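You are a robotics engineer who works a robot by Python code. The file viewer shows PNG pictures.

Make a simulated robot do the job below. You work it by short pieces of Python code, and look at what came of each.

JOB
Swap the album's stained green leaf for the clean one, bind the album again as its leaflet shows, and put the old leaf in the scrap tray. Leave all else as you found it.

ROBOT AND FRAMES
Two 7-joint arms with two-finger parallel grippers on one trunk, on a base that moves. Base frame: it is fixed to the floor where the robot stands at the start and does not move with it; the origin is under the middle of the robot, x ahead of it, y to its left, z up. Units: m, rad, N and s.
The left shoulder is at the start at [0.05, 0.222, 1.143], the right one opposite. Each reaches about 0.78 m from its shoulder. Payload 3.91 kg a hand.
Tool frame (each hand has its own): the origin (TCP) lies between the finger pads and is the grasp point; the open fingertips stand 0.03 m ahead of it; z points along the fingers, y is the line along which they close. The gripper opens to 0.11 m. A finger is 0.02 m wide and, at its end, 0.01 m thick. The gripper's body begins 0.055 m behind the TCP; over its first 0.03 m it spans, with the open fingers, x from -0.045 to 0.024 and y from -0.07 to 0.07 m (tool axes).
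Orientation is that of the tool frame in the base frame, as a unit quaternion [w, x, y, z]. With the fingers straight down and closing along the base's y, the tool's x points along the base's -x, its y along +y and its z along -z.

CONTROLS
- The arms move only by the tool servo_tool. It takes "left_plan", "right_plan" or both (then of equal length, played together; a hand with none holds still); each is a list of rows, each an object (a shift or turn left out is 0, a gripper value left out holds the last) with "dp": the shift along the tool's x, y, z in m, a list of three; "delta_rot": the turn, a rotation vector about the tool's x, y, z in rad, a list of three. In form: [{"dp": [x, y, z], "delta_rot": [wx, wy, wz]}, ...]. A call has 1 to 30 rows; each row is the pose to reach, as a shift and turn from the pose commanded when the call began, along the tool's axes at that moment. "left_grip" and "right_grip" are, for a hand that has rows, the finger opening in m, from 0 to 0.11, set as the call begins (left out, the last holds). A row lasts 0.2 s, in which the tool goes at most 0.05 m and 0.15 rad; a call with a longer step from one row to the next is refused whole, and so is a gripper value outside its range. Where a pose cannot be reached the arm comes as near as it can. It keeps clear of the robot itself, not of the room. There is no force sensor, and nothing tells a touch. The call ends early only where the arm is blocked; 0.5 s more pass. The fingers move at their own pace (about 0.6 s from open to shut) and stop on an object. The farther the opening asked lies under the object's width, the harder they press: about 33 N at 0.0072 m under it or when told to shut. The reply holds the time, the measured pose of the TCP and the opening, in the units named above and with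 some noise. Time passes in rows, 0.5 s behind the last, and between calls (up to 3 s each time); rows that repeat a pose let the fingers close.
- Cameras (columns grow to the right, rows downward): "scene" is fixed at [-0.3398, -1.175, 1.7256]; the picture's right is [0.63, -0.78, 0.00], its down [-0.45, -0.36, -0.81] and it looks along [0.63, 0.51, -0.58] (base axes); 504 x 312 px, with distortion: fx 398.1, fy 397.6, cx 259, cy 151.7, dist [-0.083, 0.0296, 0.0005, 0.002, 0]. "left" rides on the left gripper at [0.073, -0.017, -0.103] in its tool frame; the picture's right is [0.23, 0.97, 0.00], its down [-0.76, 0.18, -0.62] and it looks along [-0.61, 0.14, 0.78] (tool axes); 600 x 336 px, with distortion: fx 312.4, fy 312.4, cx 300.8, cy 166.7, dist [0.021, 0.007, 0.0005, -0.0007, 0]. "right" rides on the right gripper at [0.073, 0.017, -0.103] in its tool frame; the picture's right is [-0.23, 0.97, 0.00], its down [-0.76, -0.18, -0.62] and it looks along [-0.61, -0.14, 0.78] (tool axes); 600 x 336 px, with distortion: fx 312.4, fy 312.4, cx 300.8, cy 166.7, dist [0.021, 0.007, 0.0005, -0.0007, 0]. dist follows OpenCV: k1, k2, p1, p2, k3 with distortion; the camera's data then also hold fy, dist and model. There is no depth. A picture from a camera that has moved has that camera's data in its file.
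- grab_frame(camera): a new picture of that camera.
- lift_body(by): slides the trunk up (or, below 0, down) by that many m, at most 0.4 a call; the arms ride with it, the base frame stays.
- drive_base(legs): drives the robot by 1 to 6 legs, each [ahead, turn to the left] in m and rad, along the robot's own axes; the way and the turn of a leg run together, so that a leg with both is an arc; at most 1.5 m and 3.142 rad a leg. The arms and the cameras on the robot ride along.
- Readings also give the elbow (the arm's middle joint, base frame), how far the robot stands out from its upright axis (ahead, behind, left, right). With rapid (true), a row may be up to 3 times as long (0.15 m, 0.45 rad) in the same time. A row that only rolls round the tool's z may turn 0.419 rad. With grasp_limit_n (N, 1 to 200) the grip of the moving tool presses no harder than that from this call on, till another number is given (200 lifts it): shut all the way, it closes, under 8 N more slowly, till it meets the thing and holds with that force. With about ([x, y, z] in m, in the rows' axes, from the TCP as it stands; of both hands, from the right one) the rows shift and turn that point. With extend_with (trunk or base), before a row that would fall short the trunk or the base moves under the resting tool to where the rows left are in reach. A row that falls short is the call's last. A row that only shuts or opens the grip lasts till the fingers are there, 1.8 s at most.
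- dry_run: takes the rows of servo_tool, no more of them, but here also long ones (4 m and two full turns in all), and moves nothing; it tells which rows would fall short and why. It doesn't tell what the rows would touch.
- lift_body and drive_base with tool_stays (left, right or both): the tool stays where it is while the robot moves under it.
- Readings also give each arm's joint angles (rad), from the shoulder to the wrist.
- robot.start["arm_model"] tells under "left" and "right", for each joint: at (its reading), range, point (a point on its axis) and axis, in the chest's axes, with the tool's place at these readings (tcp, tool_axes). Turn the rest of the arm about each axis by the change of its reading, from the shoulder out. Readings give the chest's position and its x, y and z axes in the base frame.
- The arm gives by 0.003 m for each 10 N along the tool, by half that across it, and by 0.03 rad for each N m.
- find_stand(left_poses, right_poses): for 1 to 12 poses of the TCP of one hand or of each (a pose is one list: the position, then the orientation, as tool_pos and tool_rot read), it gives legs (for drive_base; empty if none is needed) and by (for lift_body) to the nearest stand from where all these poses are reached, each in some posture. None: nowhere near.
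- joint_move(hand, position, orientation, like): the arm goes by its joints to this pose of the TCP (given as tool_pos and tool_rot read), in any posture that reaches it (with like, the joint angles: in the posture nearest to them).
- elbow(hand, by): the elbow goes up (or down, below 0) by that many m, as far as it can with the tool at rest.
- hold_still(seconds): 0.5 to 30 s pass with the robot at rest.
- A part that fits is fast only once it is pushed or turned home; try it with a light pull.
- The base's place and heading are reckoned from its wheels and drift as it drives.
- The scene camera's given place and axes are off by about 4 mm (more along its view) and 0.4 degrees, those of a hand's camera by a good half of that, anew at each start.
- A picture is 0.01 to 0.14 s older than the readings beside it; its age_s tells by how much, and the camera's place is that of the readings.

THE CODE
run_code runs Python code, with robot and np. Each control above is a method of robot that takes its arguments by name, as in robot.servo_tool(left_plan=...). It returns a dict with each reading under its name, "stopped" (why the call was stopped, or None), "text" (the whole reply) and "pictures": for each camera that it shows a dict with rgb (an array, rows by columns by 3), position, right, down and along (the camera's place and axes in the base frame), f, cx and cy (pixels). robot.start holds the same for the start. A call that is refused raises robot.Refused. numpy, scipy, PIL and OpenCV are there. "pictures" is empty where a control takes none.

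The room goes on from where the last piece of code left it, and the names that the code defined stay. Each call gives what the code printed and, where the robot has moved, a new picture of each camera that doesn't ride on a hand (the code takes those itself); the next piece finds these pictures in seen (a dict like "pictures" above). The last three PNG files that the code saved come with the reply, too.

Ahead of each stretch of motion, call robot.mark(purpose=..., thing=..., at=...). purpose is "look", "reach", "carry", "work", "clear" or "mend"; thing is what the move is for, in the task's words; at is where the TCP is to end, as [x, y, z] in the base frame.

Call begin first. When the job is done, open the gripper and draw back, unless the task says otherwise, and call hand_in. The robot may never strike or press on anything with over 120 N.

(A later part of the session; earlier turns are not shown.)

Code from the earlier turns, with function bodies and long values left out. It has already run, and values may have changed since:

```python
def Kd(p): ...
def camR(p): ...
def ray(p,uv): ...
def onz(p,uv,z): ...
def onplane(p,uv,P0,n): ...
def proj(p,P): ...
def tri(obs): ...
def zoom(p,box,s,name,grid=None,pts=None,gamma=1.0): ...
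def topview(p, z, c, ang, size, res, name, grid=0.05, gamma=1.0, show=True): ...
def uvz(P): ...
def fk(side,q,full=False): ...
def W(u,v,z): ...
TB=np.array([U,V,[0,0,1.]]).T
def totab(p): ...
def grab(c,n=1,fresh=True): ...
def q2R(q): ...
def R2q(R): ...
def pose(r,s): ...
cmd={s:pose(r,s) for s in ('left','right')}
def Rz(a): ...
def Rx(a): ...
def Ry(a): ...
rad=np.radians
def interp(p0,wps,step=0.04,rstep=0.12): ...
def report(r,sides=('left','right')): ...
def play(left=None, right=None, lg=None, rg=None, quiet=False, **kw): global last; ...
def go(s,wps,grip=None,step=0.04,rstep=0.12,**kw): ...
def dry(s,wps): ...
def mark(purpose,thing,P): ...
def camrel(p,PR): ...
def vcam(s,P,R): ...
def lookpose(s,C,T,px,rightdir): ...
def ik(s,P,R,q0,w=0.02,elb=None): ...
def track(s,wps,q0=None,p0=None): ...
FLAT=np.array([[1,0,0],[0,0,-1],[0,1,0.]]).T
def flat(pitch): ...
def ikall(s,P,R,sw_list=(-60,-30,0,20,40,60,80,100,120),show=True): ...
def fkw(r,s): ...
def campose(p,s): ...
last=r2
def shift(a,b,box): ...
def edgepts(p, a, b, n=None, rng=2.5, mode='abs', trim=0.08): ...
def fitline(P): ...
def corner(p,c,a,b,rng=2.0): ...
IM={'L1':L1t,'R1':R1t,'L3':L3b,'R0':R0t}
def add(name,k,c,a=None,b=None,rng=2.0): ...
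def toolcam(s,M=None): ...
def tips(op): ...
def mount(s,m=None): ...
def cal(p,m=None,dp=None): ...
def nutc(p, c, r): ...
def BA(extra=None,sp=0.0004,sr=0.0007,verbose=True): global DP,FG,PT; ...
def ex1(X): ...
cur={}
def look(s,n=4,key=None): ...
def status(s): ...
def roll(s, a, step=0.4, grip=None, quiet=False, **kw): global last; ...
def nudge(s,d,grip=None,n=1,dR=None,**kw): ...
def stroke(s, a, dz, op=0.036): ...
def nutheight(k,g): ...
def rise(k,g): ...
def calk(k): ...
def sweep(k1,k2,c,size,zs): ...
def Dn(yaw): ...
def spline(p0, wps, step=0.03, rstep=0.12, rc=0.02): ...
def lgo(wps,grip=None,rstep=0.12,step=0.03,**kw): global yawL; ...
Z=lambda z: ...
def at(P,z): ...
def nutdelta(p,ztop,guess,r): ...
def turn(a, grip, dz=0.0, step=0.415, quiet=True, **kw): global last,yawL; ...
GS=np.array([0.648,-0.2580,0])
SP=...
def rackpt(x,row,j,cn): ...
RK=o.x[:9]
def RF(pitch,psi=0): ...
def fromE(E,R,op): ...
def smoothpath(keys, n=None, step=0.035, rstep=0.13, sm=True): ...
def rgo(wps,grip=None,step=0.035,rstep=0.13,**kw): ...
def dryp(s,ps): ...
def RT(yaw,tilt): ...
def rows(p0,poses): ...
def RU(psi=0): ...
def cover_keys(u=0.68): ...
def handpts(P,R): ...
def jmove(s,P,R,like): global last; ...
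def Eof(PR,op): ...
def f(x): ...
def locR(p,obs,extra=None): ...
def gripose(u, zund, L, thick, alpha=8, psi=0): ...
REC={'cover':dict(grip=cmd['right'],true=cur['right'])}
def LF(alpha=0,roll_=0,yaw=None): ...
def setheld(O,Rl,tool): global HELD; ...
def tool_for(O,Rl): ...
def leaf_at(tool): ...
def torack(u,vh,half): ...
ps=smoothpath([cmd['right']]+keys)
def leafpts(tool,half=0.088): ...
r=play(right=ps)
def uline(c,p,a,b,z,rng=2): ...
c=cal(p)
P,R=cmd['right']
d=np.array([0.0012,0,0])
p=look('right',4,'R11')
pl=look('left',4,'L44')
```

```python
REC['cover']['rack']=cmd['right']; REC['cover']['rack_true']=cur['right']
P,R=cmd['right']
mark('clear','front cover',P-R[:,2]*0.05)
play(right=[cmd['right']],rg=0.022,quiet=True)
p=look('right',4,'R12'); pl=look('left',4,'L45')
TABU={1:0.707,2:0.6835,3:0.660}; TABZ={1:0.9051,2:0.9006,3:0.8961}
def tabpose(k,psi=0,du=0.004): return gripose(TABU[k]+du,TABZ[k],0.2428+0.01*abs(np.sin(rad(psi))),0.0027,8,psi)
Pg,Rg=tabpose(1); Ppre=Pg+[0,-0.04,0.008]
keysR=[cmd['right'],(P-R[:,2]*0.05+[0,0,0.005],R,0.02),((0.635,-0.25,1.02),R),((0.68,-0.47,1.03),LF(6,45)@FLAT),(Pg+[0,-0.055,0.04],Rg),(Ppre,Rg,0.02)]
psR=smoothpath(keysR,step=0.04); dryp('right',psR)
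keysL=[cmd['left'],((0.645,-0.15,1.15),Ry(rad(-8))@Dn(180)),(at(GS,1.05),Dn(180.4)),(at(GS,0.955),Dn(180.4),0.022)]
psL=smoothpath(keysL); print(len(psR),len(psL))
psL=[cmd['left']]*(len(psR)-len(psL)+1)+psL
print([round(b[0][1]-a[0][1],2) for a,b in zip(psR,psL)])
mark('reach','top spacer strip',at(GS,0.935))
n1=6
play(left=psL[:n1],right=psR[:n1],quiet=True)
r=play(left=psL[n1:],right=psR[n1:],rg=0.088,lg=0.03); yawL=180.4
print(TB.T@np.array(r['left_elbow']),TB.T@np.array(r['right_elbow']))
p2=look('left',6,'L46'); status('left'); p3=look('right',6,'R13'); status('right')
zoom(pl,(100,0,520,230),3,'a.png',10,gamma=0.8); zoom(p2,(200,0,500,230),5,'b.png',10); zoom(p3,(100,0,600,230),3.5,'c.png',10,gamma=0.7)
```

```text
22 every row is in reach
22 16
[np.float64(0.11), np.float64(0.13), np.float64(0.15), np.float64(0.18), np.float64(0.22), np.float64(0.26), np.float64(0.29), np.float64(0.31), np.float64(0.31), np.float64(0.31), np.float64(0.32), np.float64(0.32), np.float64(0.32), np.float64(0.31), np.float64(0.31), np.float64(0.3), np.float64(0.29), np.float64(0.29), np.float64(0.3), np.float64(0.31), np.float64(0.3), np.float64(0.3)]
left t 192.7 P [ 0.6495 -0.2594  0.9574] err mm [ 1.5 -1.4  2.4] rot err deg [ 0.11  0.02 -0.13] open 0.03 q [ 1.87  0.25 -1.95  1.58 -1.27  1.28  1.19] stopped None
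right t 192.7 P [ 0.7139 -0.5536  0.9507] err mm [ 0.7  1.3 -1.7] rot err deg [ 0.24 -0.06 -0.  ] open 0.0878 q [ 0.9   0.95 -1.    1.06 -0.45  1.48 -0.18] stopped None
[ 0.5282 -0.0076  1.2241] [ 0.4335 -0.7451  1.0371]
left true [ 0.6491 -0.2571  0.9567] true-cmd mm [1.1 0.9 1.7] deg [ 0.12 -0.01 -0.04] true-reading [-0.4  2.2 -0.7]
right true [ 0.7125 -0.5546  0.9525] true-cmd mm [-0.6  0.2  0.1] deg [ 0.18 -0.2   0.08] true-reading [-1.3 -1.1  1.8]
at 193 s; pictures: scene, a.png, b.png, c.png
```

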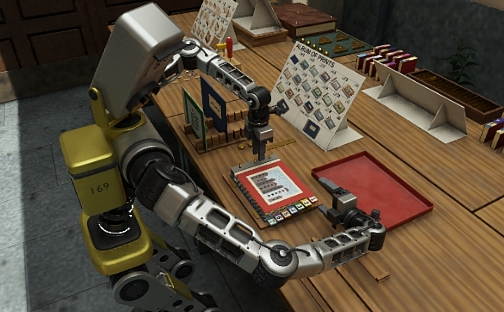

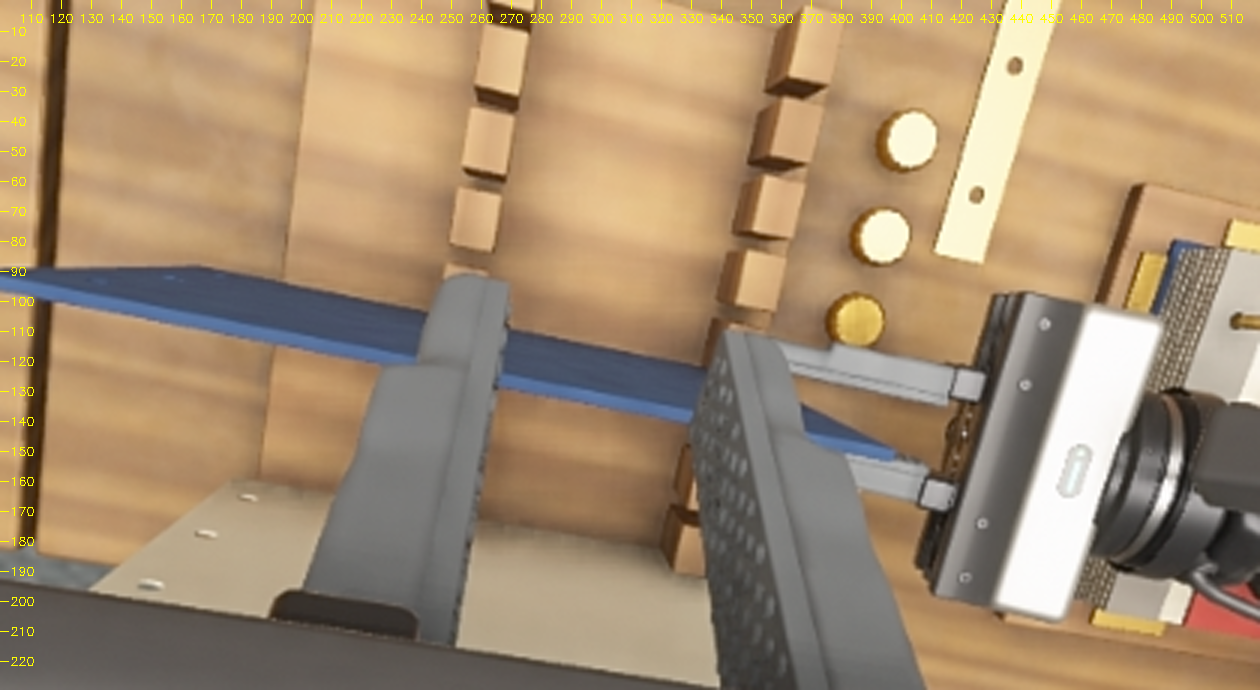

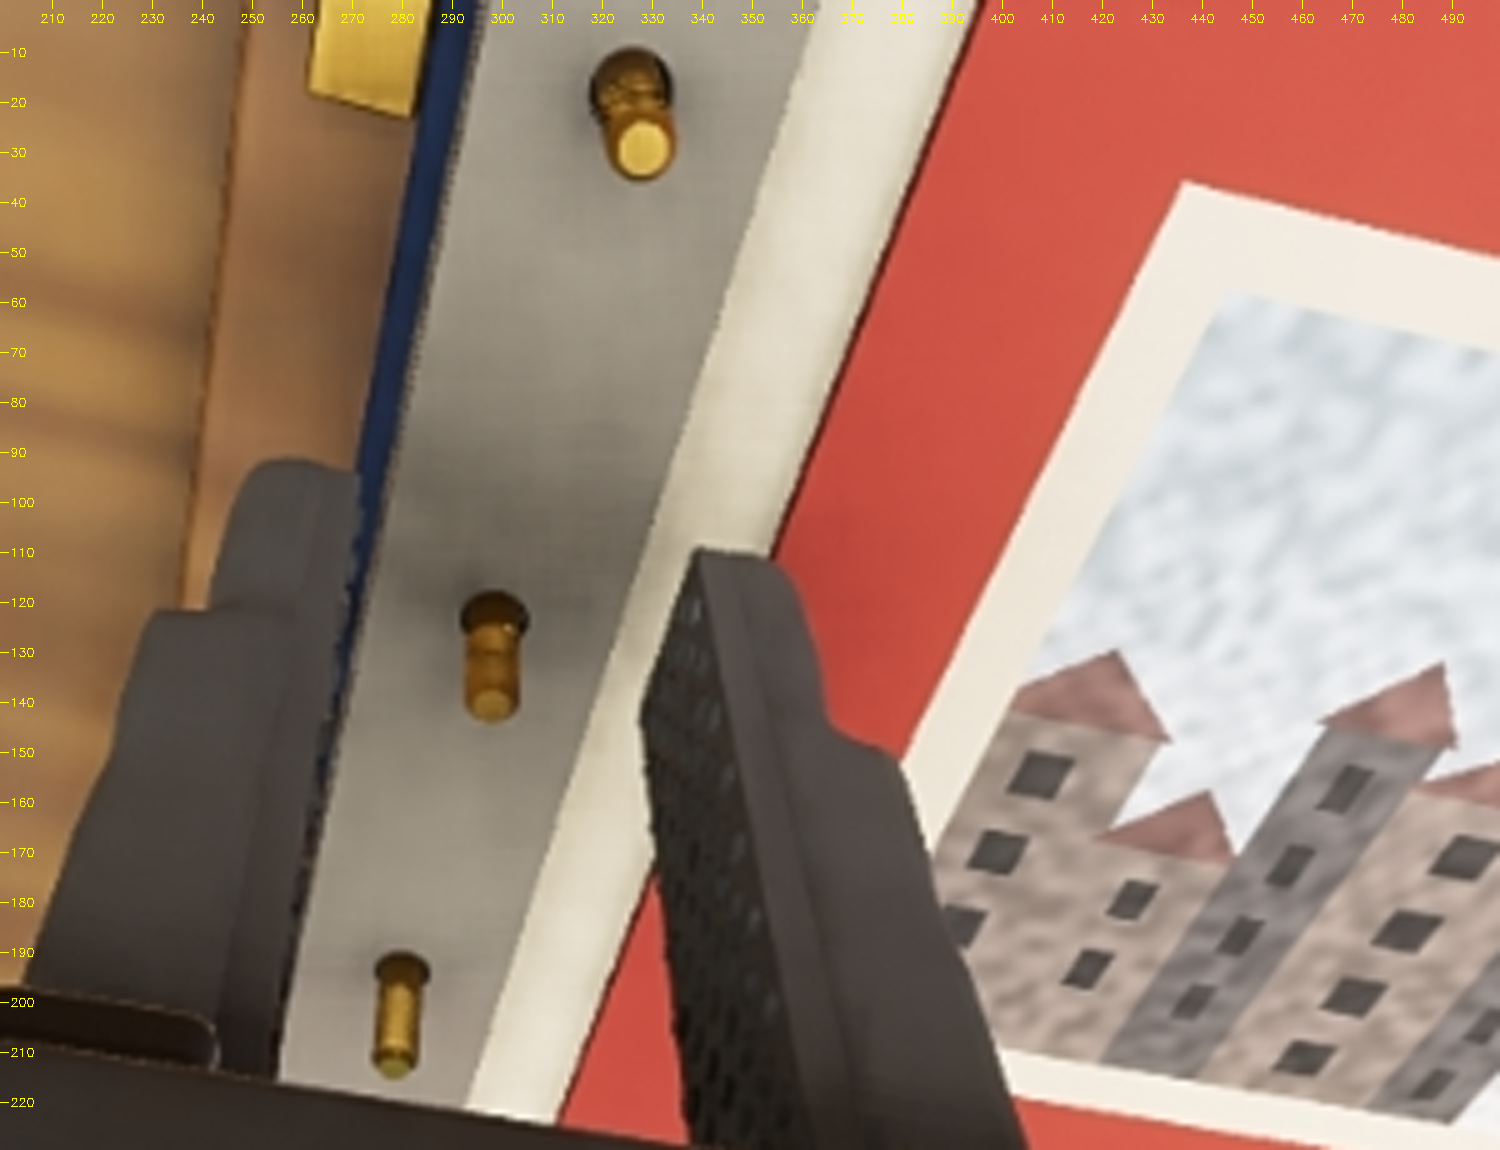

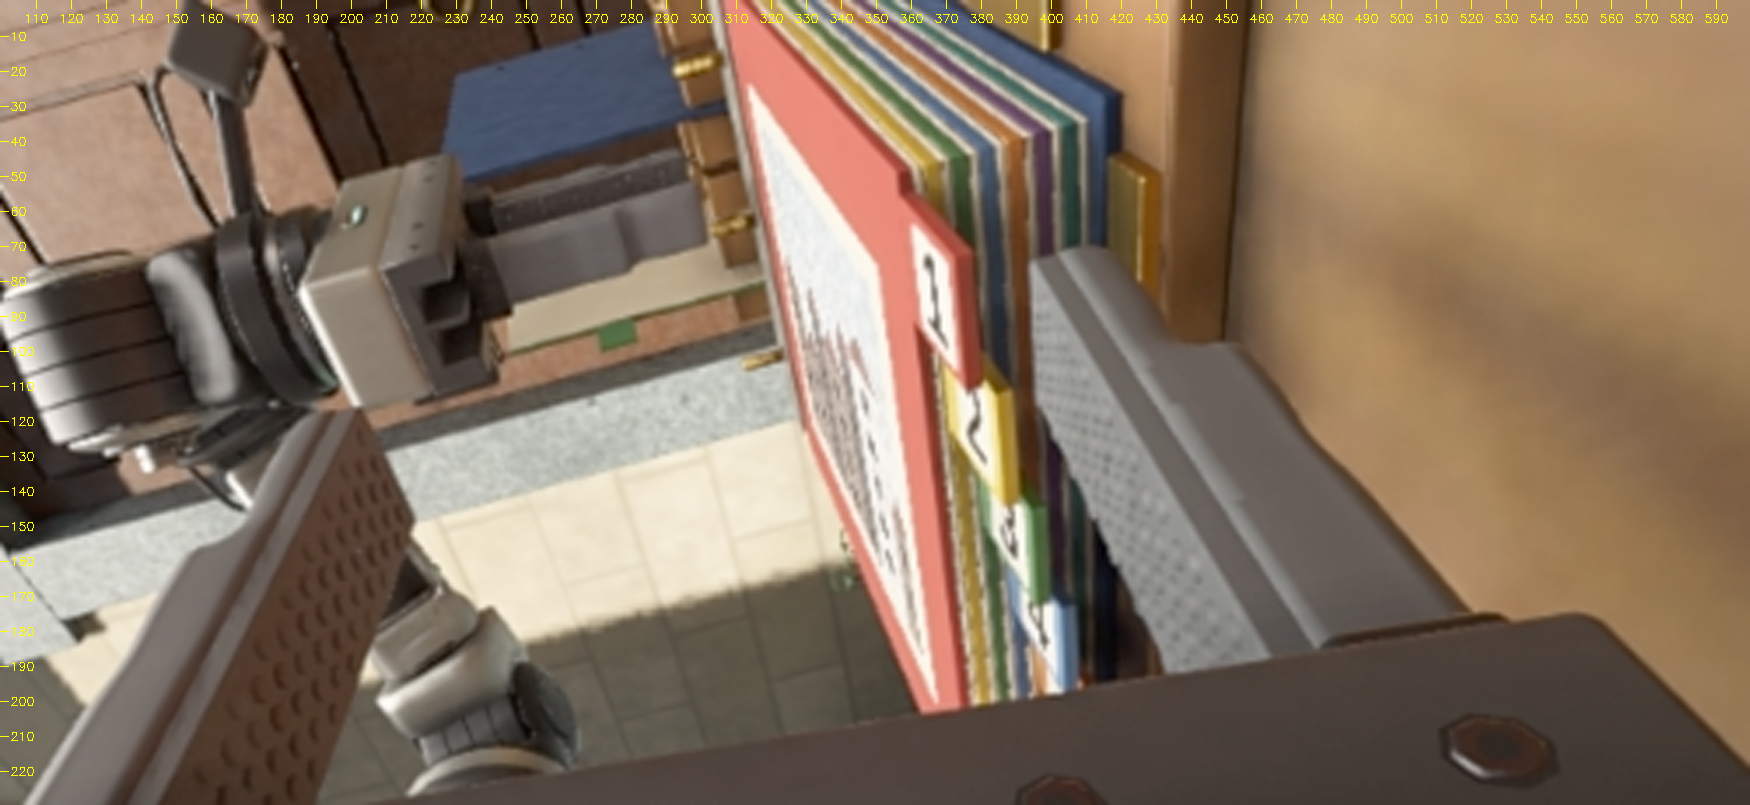

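```python
p=IM['L46']; c=cal(p); print(c['tcp'])
def vedge(c,p,a,b,z,rng=2.0):
    X=np.array([onz(c,q,z) for q in edgepts(p,a,b,rng=rng)]); k=np.polyfit(X[:,0]-c['tcp'][0],X[:,1]-c['tcp'][1],1); return round(k[1]*1000,2),round(np.degrees(k[0]),2)
zs_=0.907
print('left',vedge(c,p,(297,2),(255.5,213),zs_,1.5),'right',vedge(c,p,(363.3,2),(293,219),zs_),'mount top',vedge(c,p,(396.5,1),(354,108),zs_,1.2),'mount foot',vedge(c,p,(394.3,1),(353,107),zs_-0.0027,1.2))
H=[onz(c,q,zs_) for q in ((325.8,18.2),(298.6,123.5),(280,193.7))]; print(H)
T=[onz(c,q,0.9235) for q in ((328,28.8),(297.9,140.5),(278.5,213))]; print(T)
zoom(p,(270,0,410,60),12,'a.png',5)
```

```text
[ 0.6491 -0.2571  0.9567]
left (np.float64(12.58), np.float64(0.44)) right (np.float64(-15.6), np.float64(0.38)) mount top (np.float64(-28.84), np.float64(0.33)) mount foot (np.float64(-29.68), np.float64(0.37))
[array([ 0.6913, -0.2584,  0.907 ]), array([ 0.6352, -0.259 ,  0.907 ]), array([ 0.5796, -0.2592,  0.907 ])]
[array([ 0.6911, -0.2584,  0.9235]), array([ 0.6348, -0.2588,  0.9235]), array([ 0.5785, -0.2594,  0.9235])]
at 193 s; pictures: a.png
```

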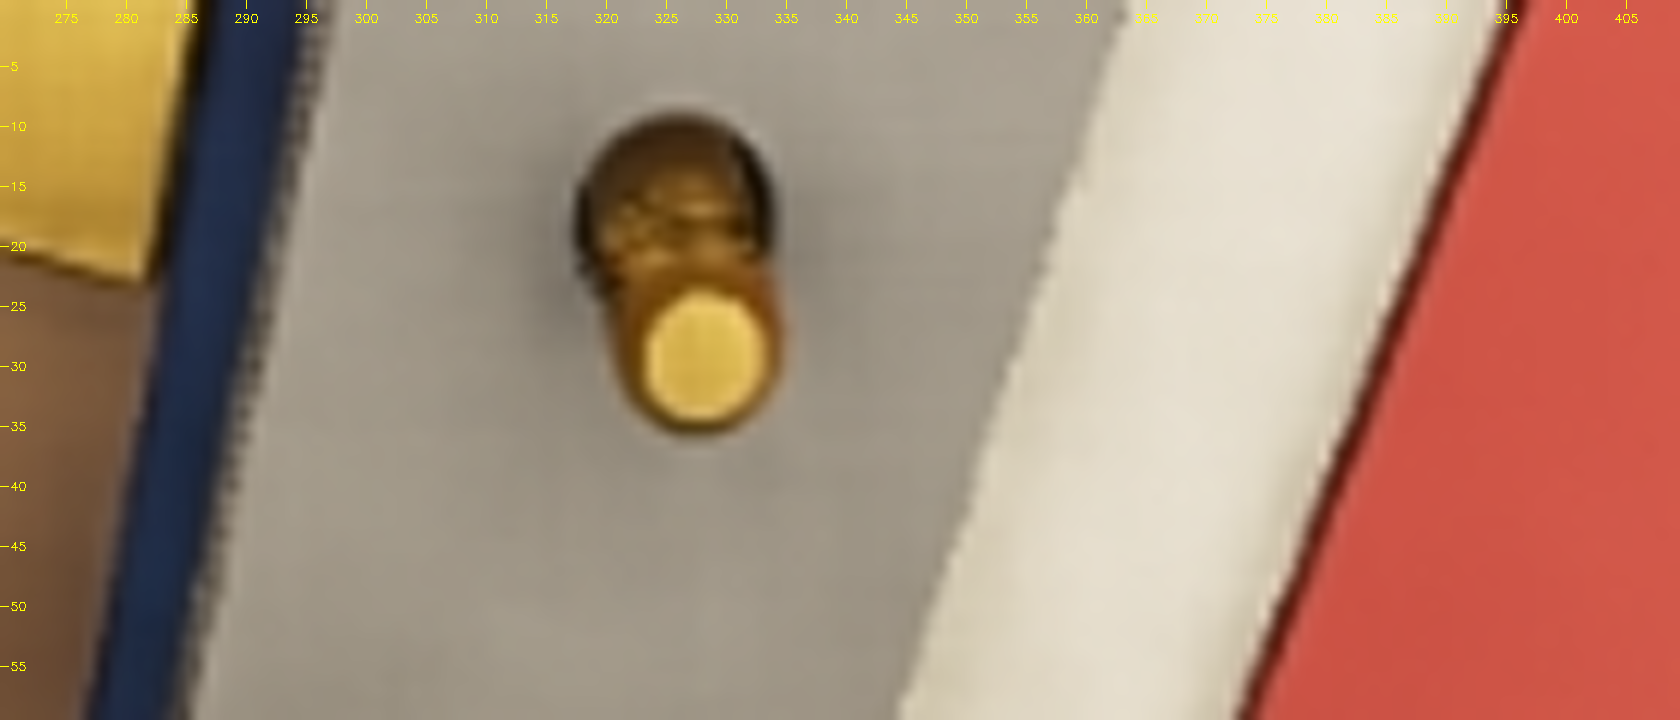

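```python
RS=Rx(rad(1.2))@Dn(180.4)
P=cmd['left'][0]; dv=-0.0015-0.0006
go('left',[(np.array([P[0],P[1]+dv,0.9405]),RS,0.008)],grip=0.033)
p=look('left',6,'L47'); status('left'); c=cal(p)
tip=c['tcp']+c['R'][:,2]*0.03; print('tip',tip)
zoom(p,(200,0,500,230),5,'b.png',10)
def stripmeas(p,zs_,guess=None):
    c=cal(p); out=[]
    tip=c['tcp']+c['R'][:,2]*0.03
    for off in (0.014,-0.014):
        a,b=proj(c,[(c['tcp'][0]+0.044,tip[1]+off+0.0003,zs_),(c['tcp'][0]+0.014,tip[1]+off+0.0001,zs_)])
        X=np.array([onz(c,q,zs_) for q in edgepts(p,a,b,rng=4)]); out.append(np.median(X[:,1]-(X[:,0]-c['tcp'][0])*0.007-tip[1])*1000)
    print('strip edges rel. fingertip centre mm',np.round(out,2),'centre',round(np.mean(out),2),'width',round(out[0]-out[1],2)); return np.mean(out)/1000
stripmeas(p,0.907)
```

```text
left t 193.5 P [ 0.6488 -0.2579  0.9413] err mm [0.8 2.2 0.8] rot err deg [ 0.1  -0.08  0.  ] open 0.0331 q [ 1.85  0.23 -1.97  1.58 -1.3   1.27  1.21] stopped None
left true [ 0.6483 -0.257   0.941 ] true-cmd mm [0.3 3.1 0.5] deg [ 0.   -0.02 -0.07] true-reading [-0.5  0.9 -0.3]
tip [ 0.6483 -0.2564  0.911 ]
strip edges rel. fingertip centre mm [ 12.8 -15.4] centre -1.3 width 28.2
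at 193 s; pictures: scene, b.png
```

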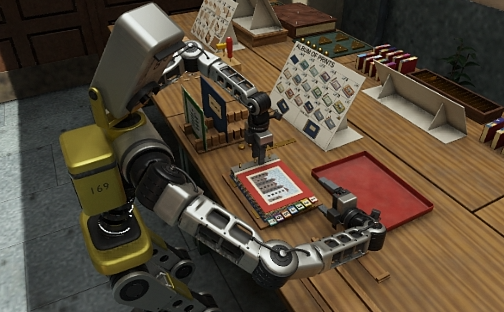

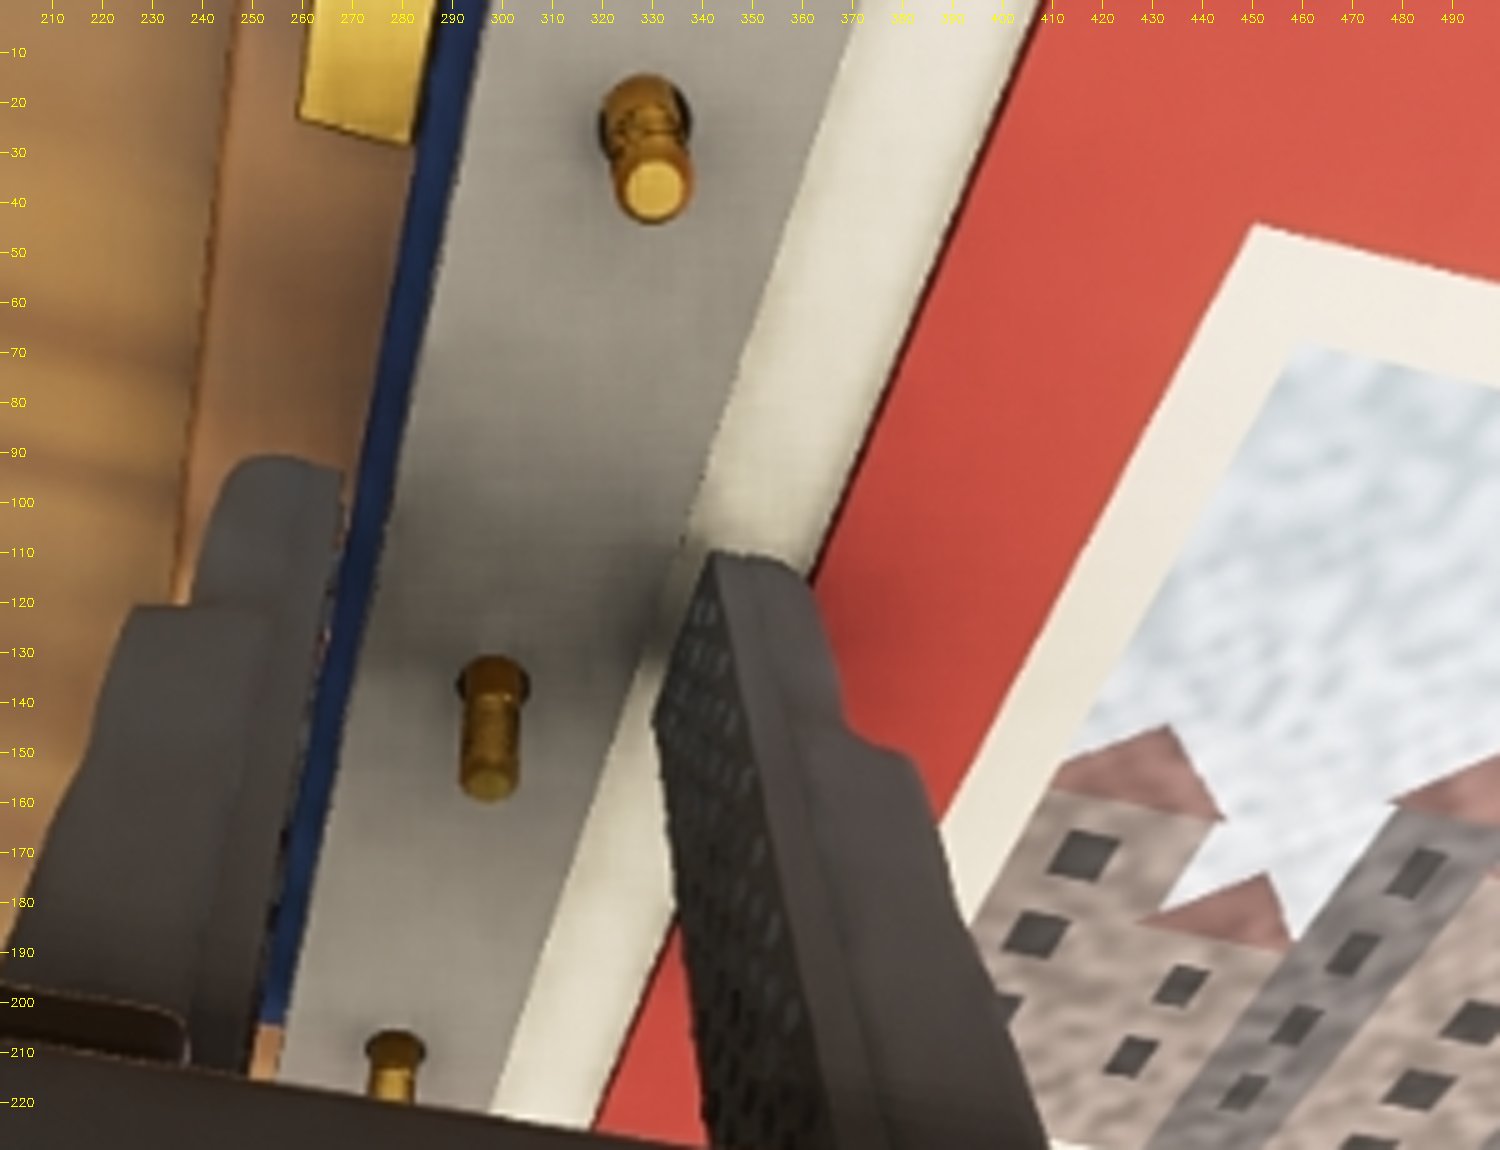

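```python
P=cmd['left'][0]
go('left',[(np.array([P[0],P[1],0.9332]),RS,0.004)])
p=look('left',6,'L48'); status('left'); c=cal(p); print('tip',c['tcp']+c['R'][:,2]*0.03)
stripmeas(p,0.907)
pr=look('right',4,'R14')
zoom(p,(200,0,500,230),5,'b.png',10); zoom(pr,(260,10,350,110),12,'c.png',10,gamma=0.7)
def postdepth(p,uvs):
    tc=toolcam('left',{'left':mount('left')}); R=cal(p)['R']; n=R.T@np.array([0,0,-1.])
    a,b=[onplane(tc,q,(0,0,0.02),n) for q in uvs]; o=tc['position']; k=0.056/np.linalg.norm(a-b); a=o+(a-o)*k;b=o+(b-o)*k
    return R@a,R@b
```

```text
left t 194.3 P [ 0.6485 -0.2596  0.9359] err mm [0.5 0.5 2.7] rot err deg [ 0.13 -0.19  0.  ] open 0.0331 q [ 1.84  0.22 -1.98  1.58 -1.31  1.25  1.22] stopped None
left true [ 0.6482 -0.2581  0.9331] true-cmd mm [ 0.2  2.  -0.1] deg [-0.03 -0.16 -0.1 ] true-reading [-0.3  1.6 -2.8]
tip [ 0.6483 -0.2574  0.9031]
strip edges rel. fingertip centre mm [ 13.68 -14.13] centre -0.23 width 27.82
at 194 s; pictures: scene, b.png, c.png
```

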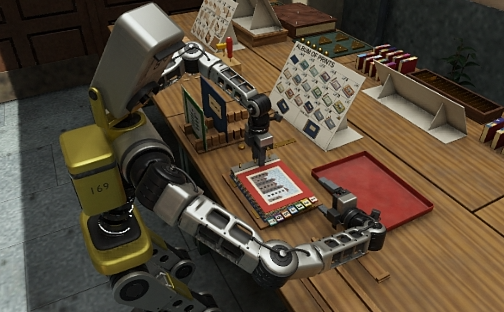

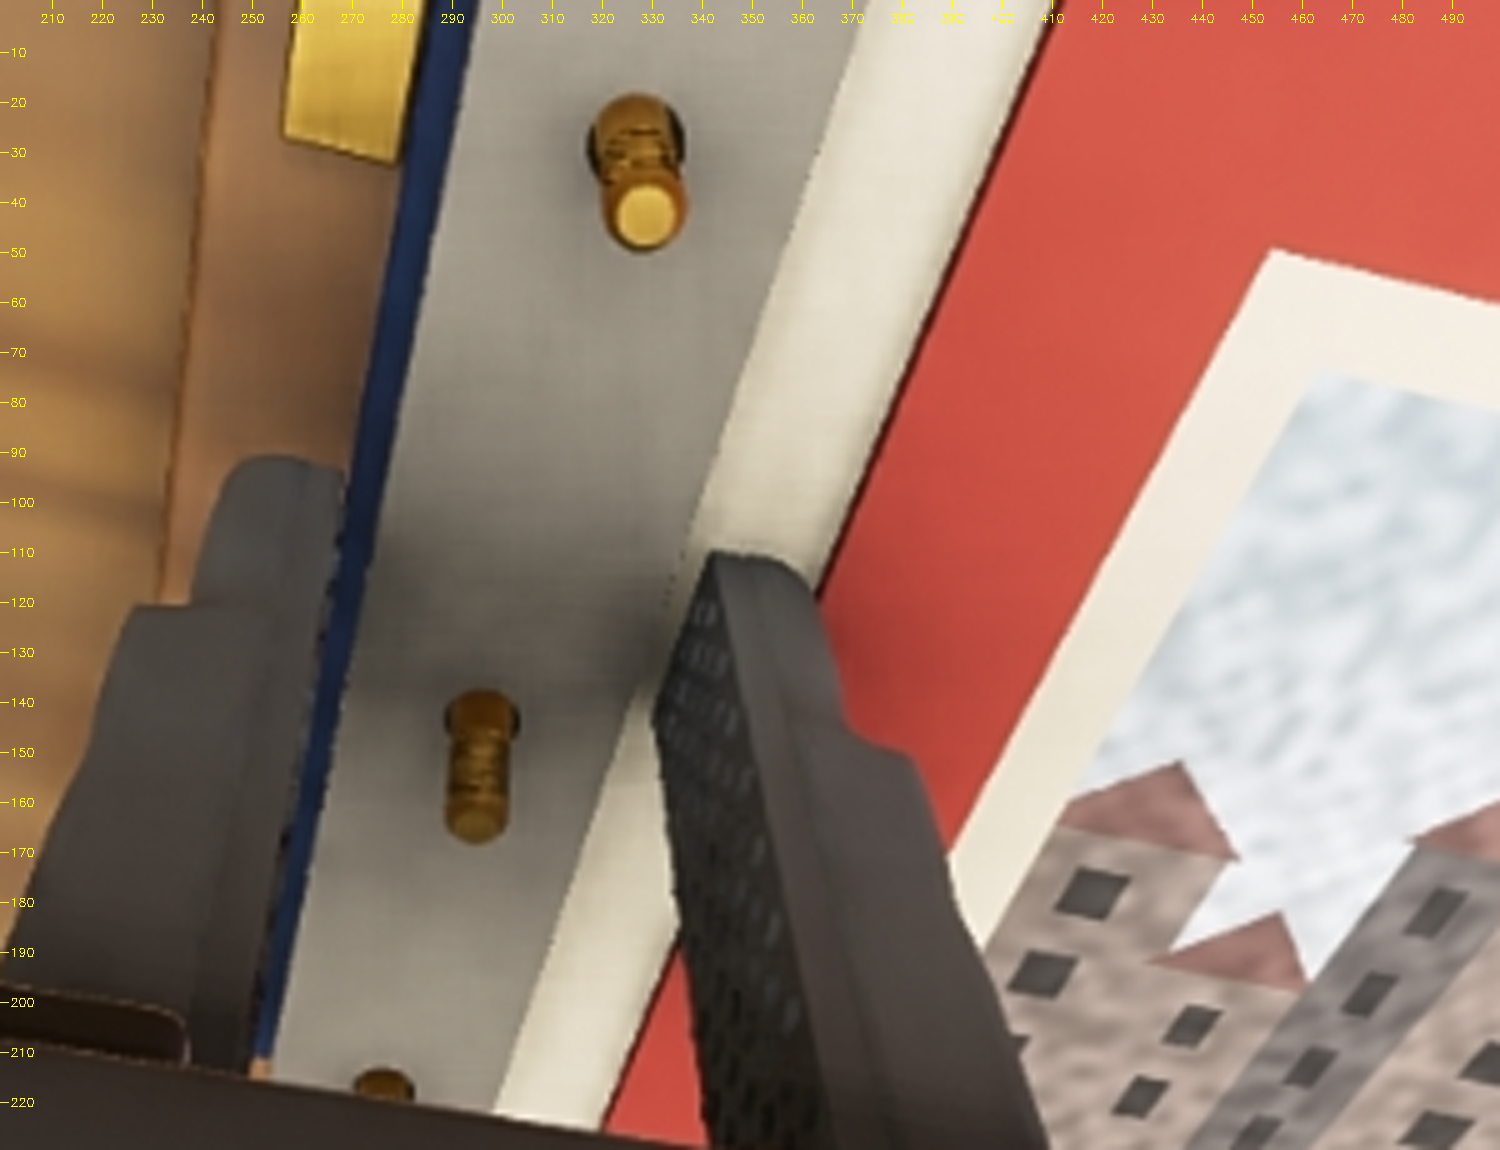

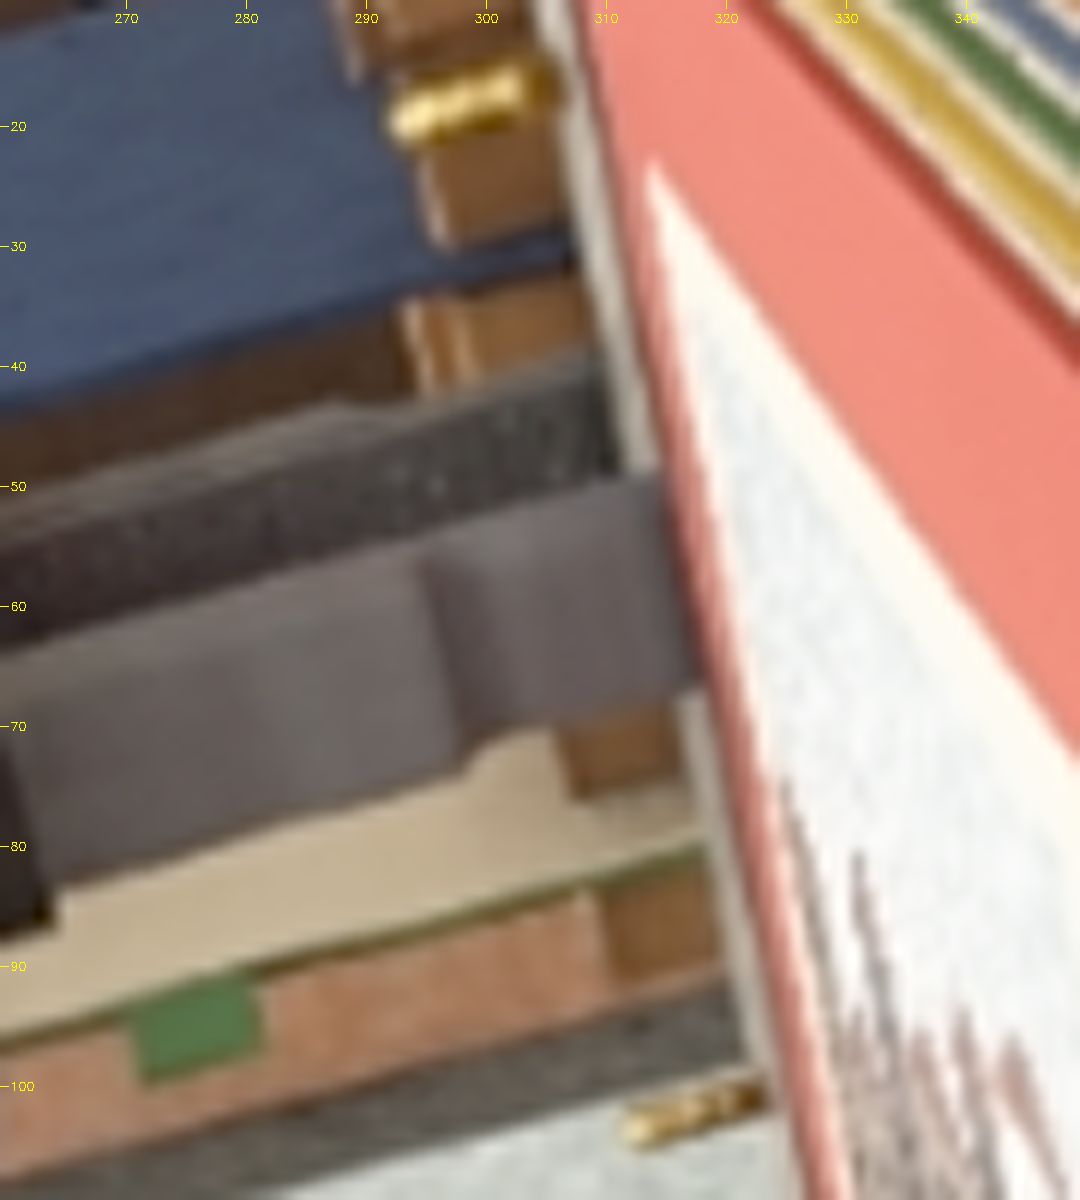

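```python
for k,uvs in (('L34',((324.9,27),(295.3,140.3))),('L35',((330.8,34.6),(296.6,153.4))),('L46',((328.2,29.2),(297.9,140.7))),('L47',((330,37.2),(297.3,155.8))),('L48',((328.6,42.2),(294.8,164.3)))):
    a,b=postdepth(IM[k],uvs); print(k,a*1000,b*1000,'reported z',cal(IM[k])['tcp'][2].round(4),'-> post top z',(cal(IM[k])['tcp'][2]+a[2]).round(4))
```

```text
L34 [ 42.9174   0.235  -31.0424] [-13.0815  -0.12   -31.0424] reported z 0.9557 -> post top z 0.9246
L35 [ 43.7931  -0.5852 -18.7181] [-12.2062  -0.8566 -18.7181] reported z 0.9401 -> post top z 0.9214
L46 [ 42.0823  -1.2631 -32.3234] [-13.9166  -1.6088 -32.3234] reported z 0.9567 -> post top z 0.9243
L47 [ 43.0493  -0.3482 -17.8391] [-12.9482  -0.8747 -17.8391] reported z 0.941 -> post top z 0.9232
L48 [ 43.1476   0.5353 -10.8199] [-12.8509   0.1225 -10.8199] reported z 0.9331 -> post top z 0.9223
at 194 s; pictures: none, as the robot has not moved
```

```python
play(left=[cmd['left']],lg=0.0)
p=look('left',4,'L49'); status('left')
SP={'bar':SP['bar'],'s1':np.array([0.609,-0.142,0]),'s2':np.array([0.609,-0.187,0]),'s3':np.array([0.794,-0.197,0])}
mark('carry','top spacer strip',at(SP['s1'],0.891))
P=cmd['left'][0]; dv=0.0008
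go('left',[(np.array([P[0],P[1]+dv,0.945]),RS,0.005),(np.array([P[0],P[1]+dv,0.964]),RS,0.008)])
p2=look('left',4,'L50'); status('left'); pr=look('right',4,'R15')
zoom(p,(200,0,500,230),4,'a.png',10);zoom(p2,(200,0,500,230),4,'b.png',10); zoom(pr,(230,0,380,130),7,'c.png',10,gamma=0.7)
```

```text
left t 194.8 P [ 0.6478 -0.2591  0.9335] err mm [-0.2  1.   0.3] rot err deg [-0.21 -0.26 -0.14] open 0.0267 q [ 1.84  0.23 -1.98  1.58 -1.31  1.25  1.22] stopped None
left true [ 0.6467 -0.259   0.9348] true-cmd mm [-1.3  1.1  1.6] deg [-0.21 -0.22  0.01] true-reading [-1.1  0.1  1.3]
left t 196.3 P [ 0.6473 -0.2603  0.9658] err mm [-0.7 -1.   1.8] rot err deg [-0.1  -0.24 -0.13] open 0.0267 q [ 1.89  0.24 -1.94  1.58 -1.26  1.31  1.21] stopped None
left true [ 0.6468 -0.2584  0.9644] true-cmd mm [-1.2  0.9  0.4] deg [-0.02 -0.19 -0.02] true-reading [-0.5  1.8 -1.4]
at 196 s; pictures: scene, a.png, b.png, c.png
```

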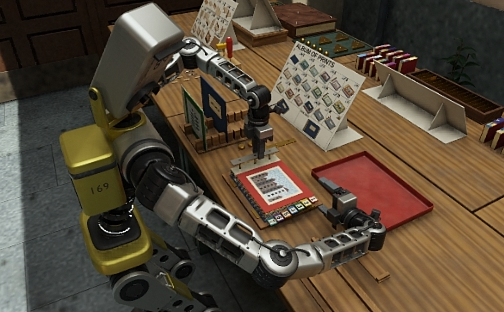

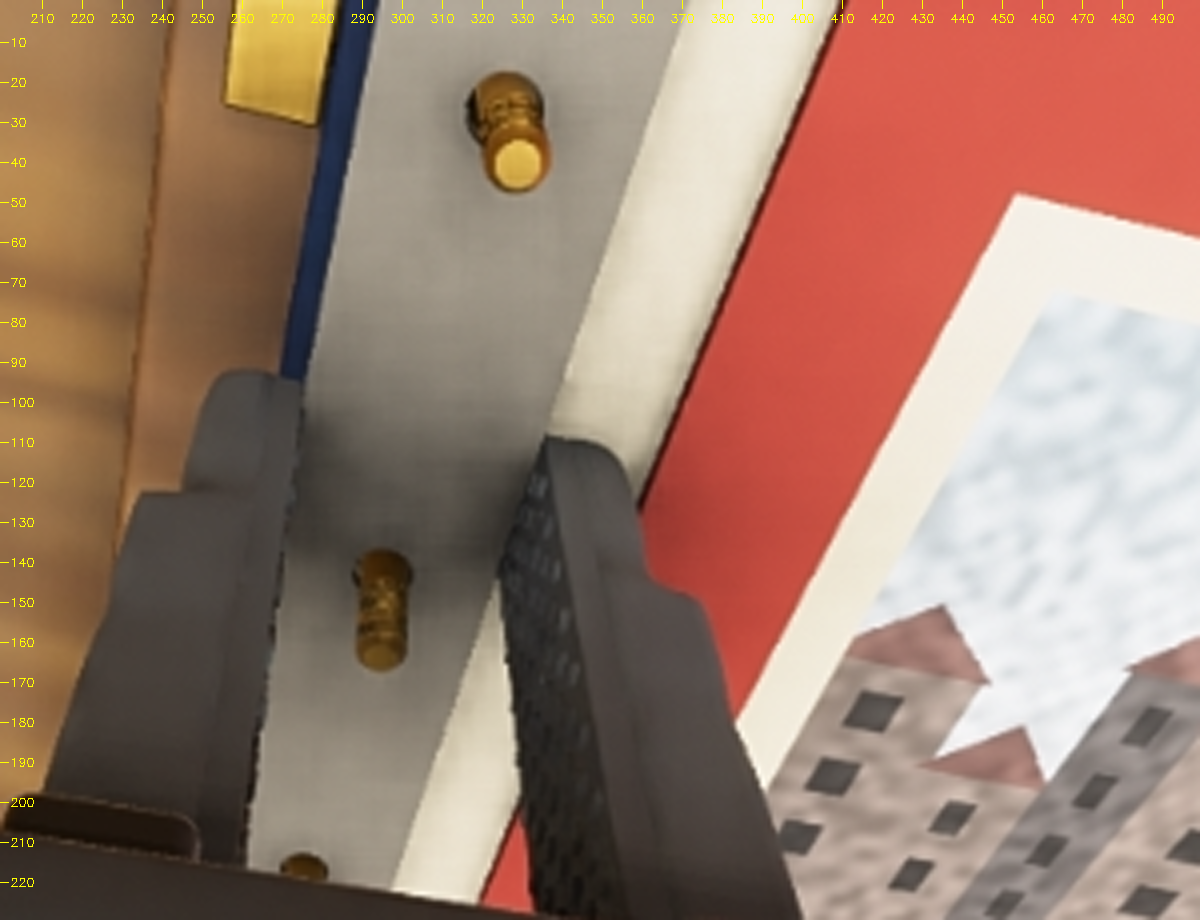

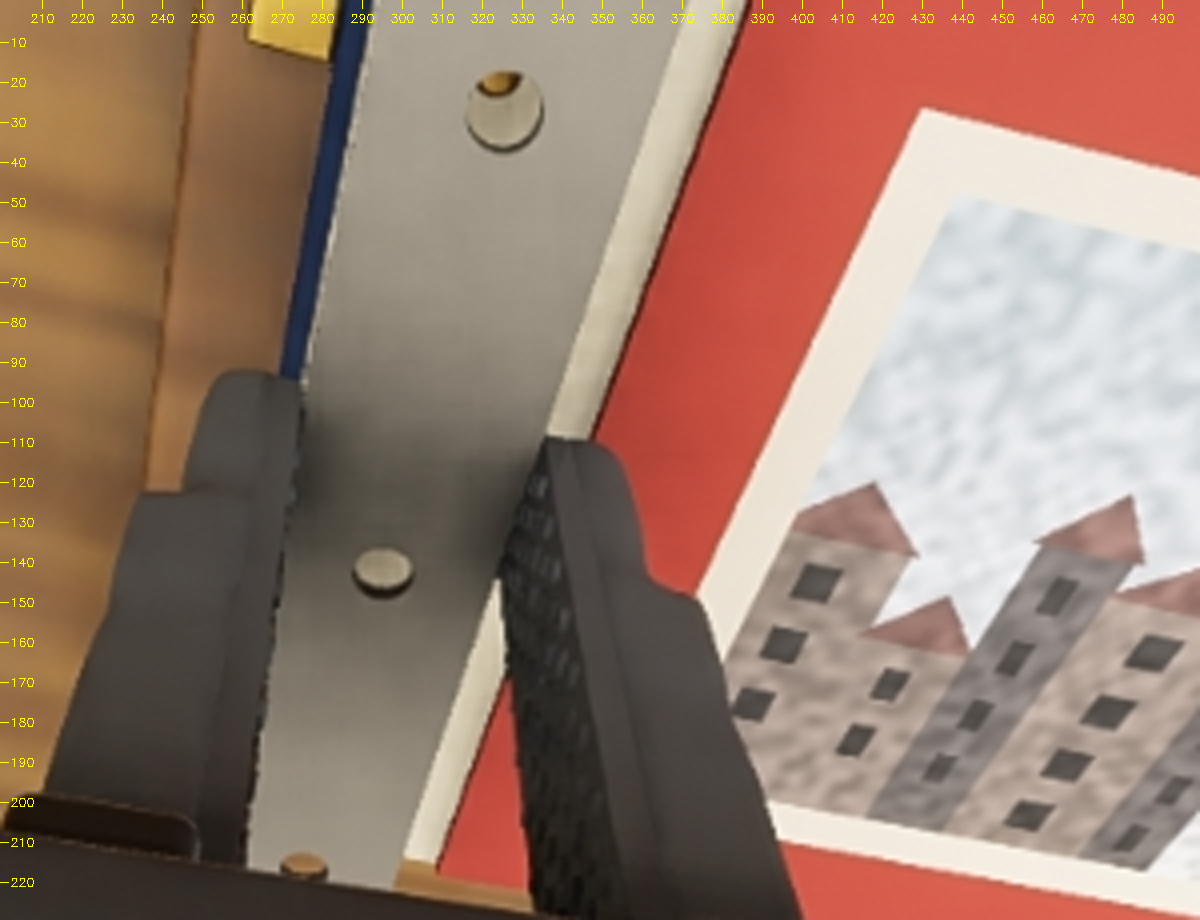

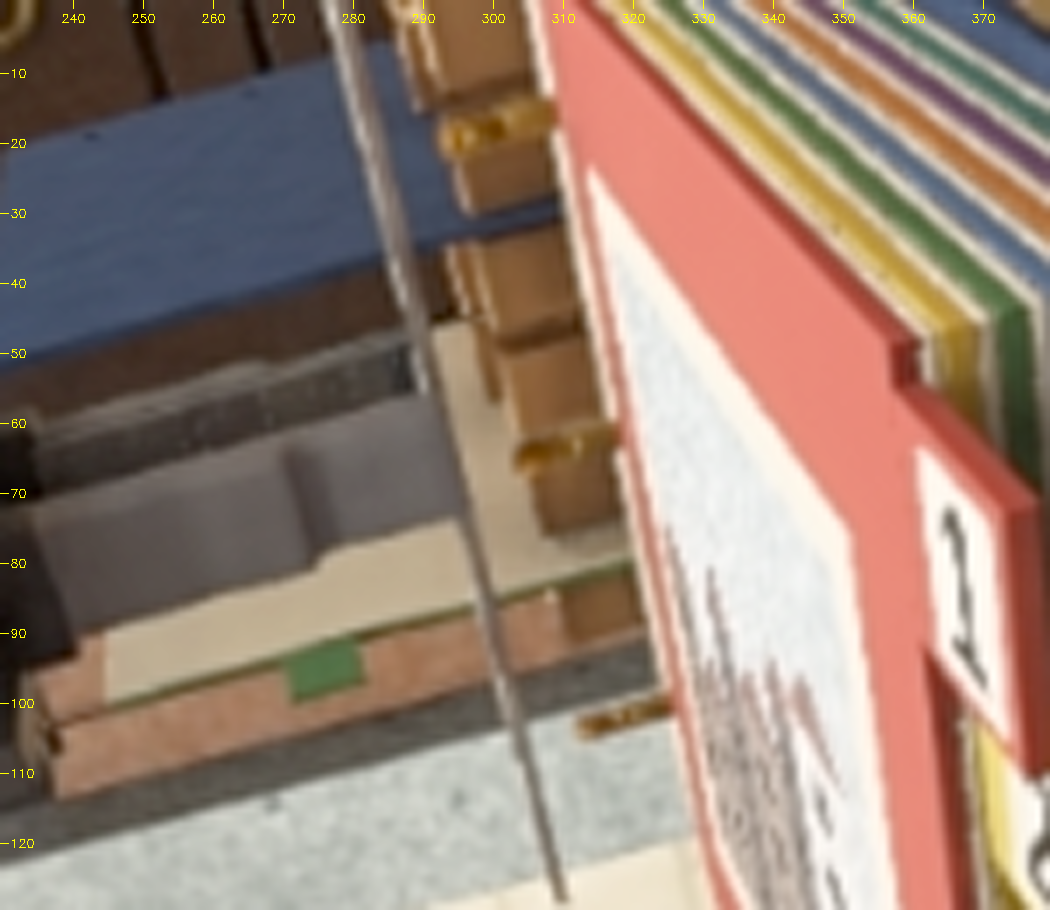

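```python
def lgo2(wps,grip=None,**kw):
    ps=smoothpath([cmd['left']]+list(wps),step=0.03); r=play(left=ps,lg=grip,**kw); return r
def parkstrip(name,thing):
    S=SP[name]; P=cmd['left'][0]
    mid=at(P*0.3+S*0.7,0.962)
    lgo2([(mid,RS),(at(S,0.925),RS),(at(S,0.898),RS,0.015),(at(S,0.8898),RS,0.005)])
    p=look('left',4,name+'_down'); status('left')
    mark('clear',thing,at(S,0.93))
    play(left=[cmd['left']],lg=0.034,quiet=True)
    p2=look('left',4,name+'_rel'); REC[name]=dict(park=cmd['left'])
    zoom(p2,(100,0,500,230),3,'a.png',20)
parkstrip('s1','top spacer strip')
# measure tab 1 from the right camera
p=IM['R13']; zoom(p,(345,35,435,125),11,'b.png',5,gamma=0.7)
c=cal(p)
for nm,uv,z in (('tab1 far out',(374,70.5),0.9078),('tab1 near out',(376,109.5),0.9078),('tab1 far in',(356.7,53.5),0.9078),('red far corner',(356,47.5),0.9078)): print(nm,onz(c,uv,z))
```

```text
left t 198.6 P [ 0.6092 -0.1433  0.8921] err mm [ 0.2 -1.3  2.3] rot err deg [-0.01 -0.1  -0.02] open 0.0267 q [ 1.83  0.6  -2.11  1.9  -1.49  1.16  1.19] stopped None
left true [ 0.6097 -0.1404  0.891 ] true-cmd mm [0.7 1.6 1.2] deg [ 0.08  0.01 -0.07] true-reading [ 0.4  3.  -1.1]
tab1 far out [ 0.7187 -0.5142  0.9078]
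tab1 near out [ 0.6958 -0.5122  0.9078]
tab1 far in [ 0.7171 -0.483   0.9078]
red far corner [ 0.7205 -0.4829  0.9078]
at 199 s; pictures: scene, a.png, b.png
```

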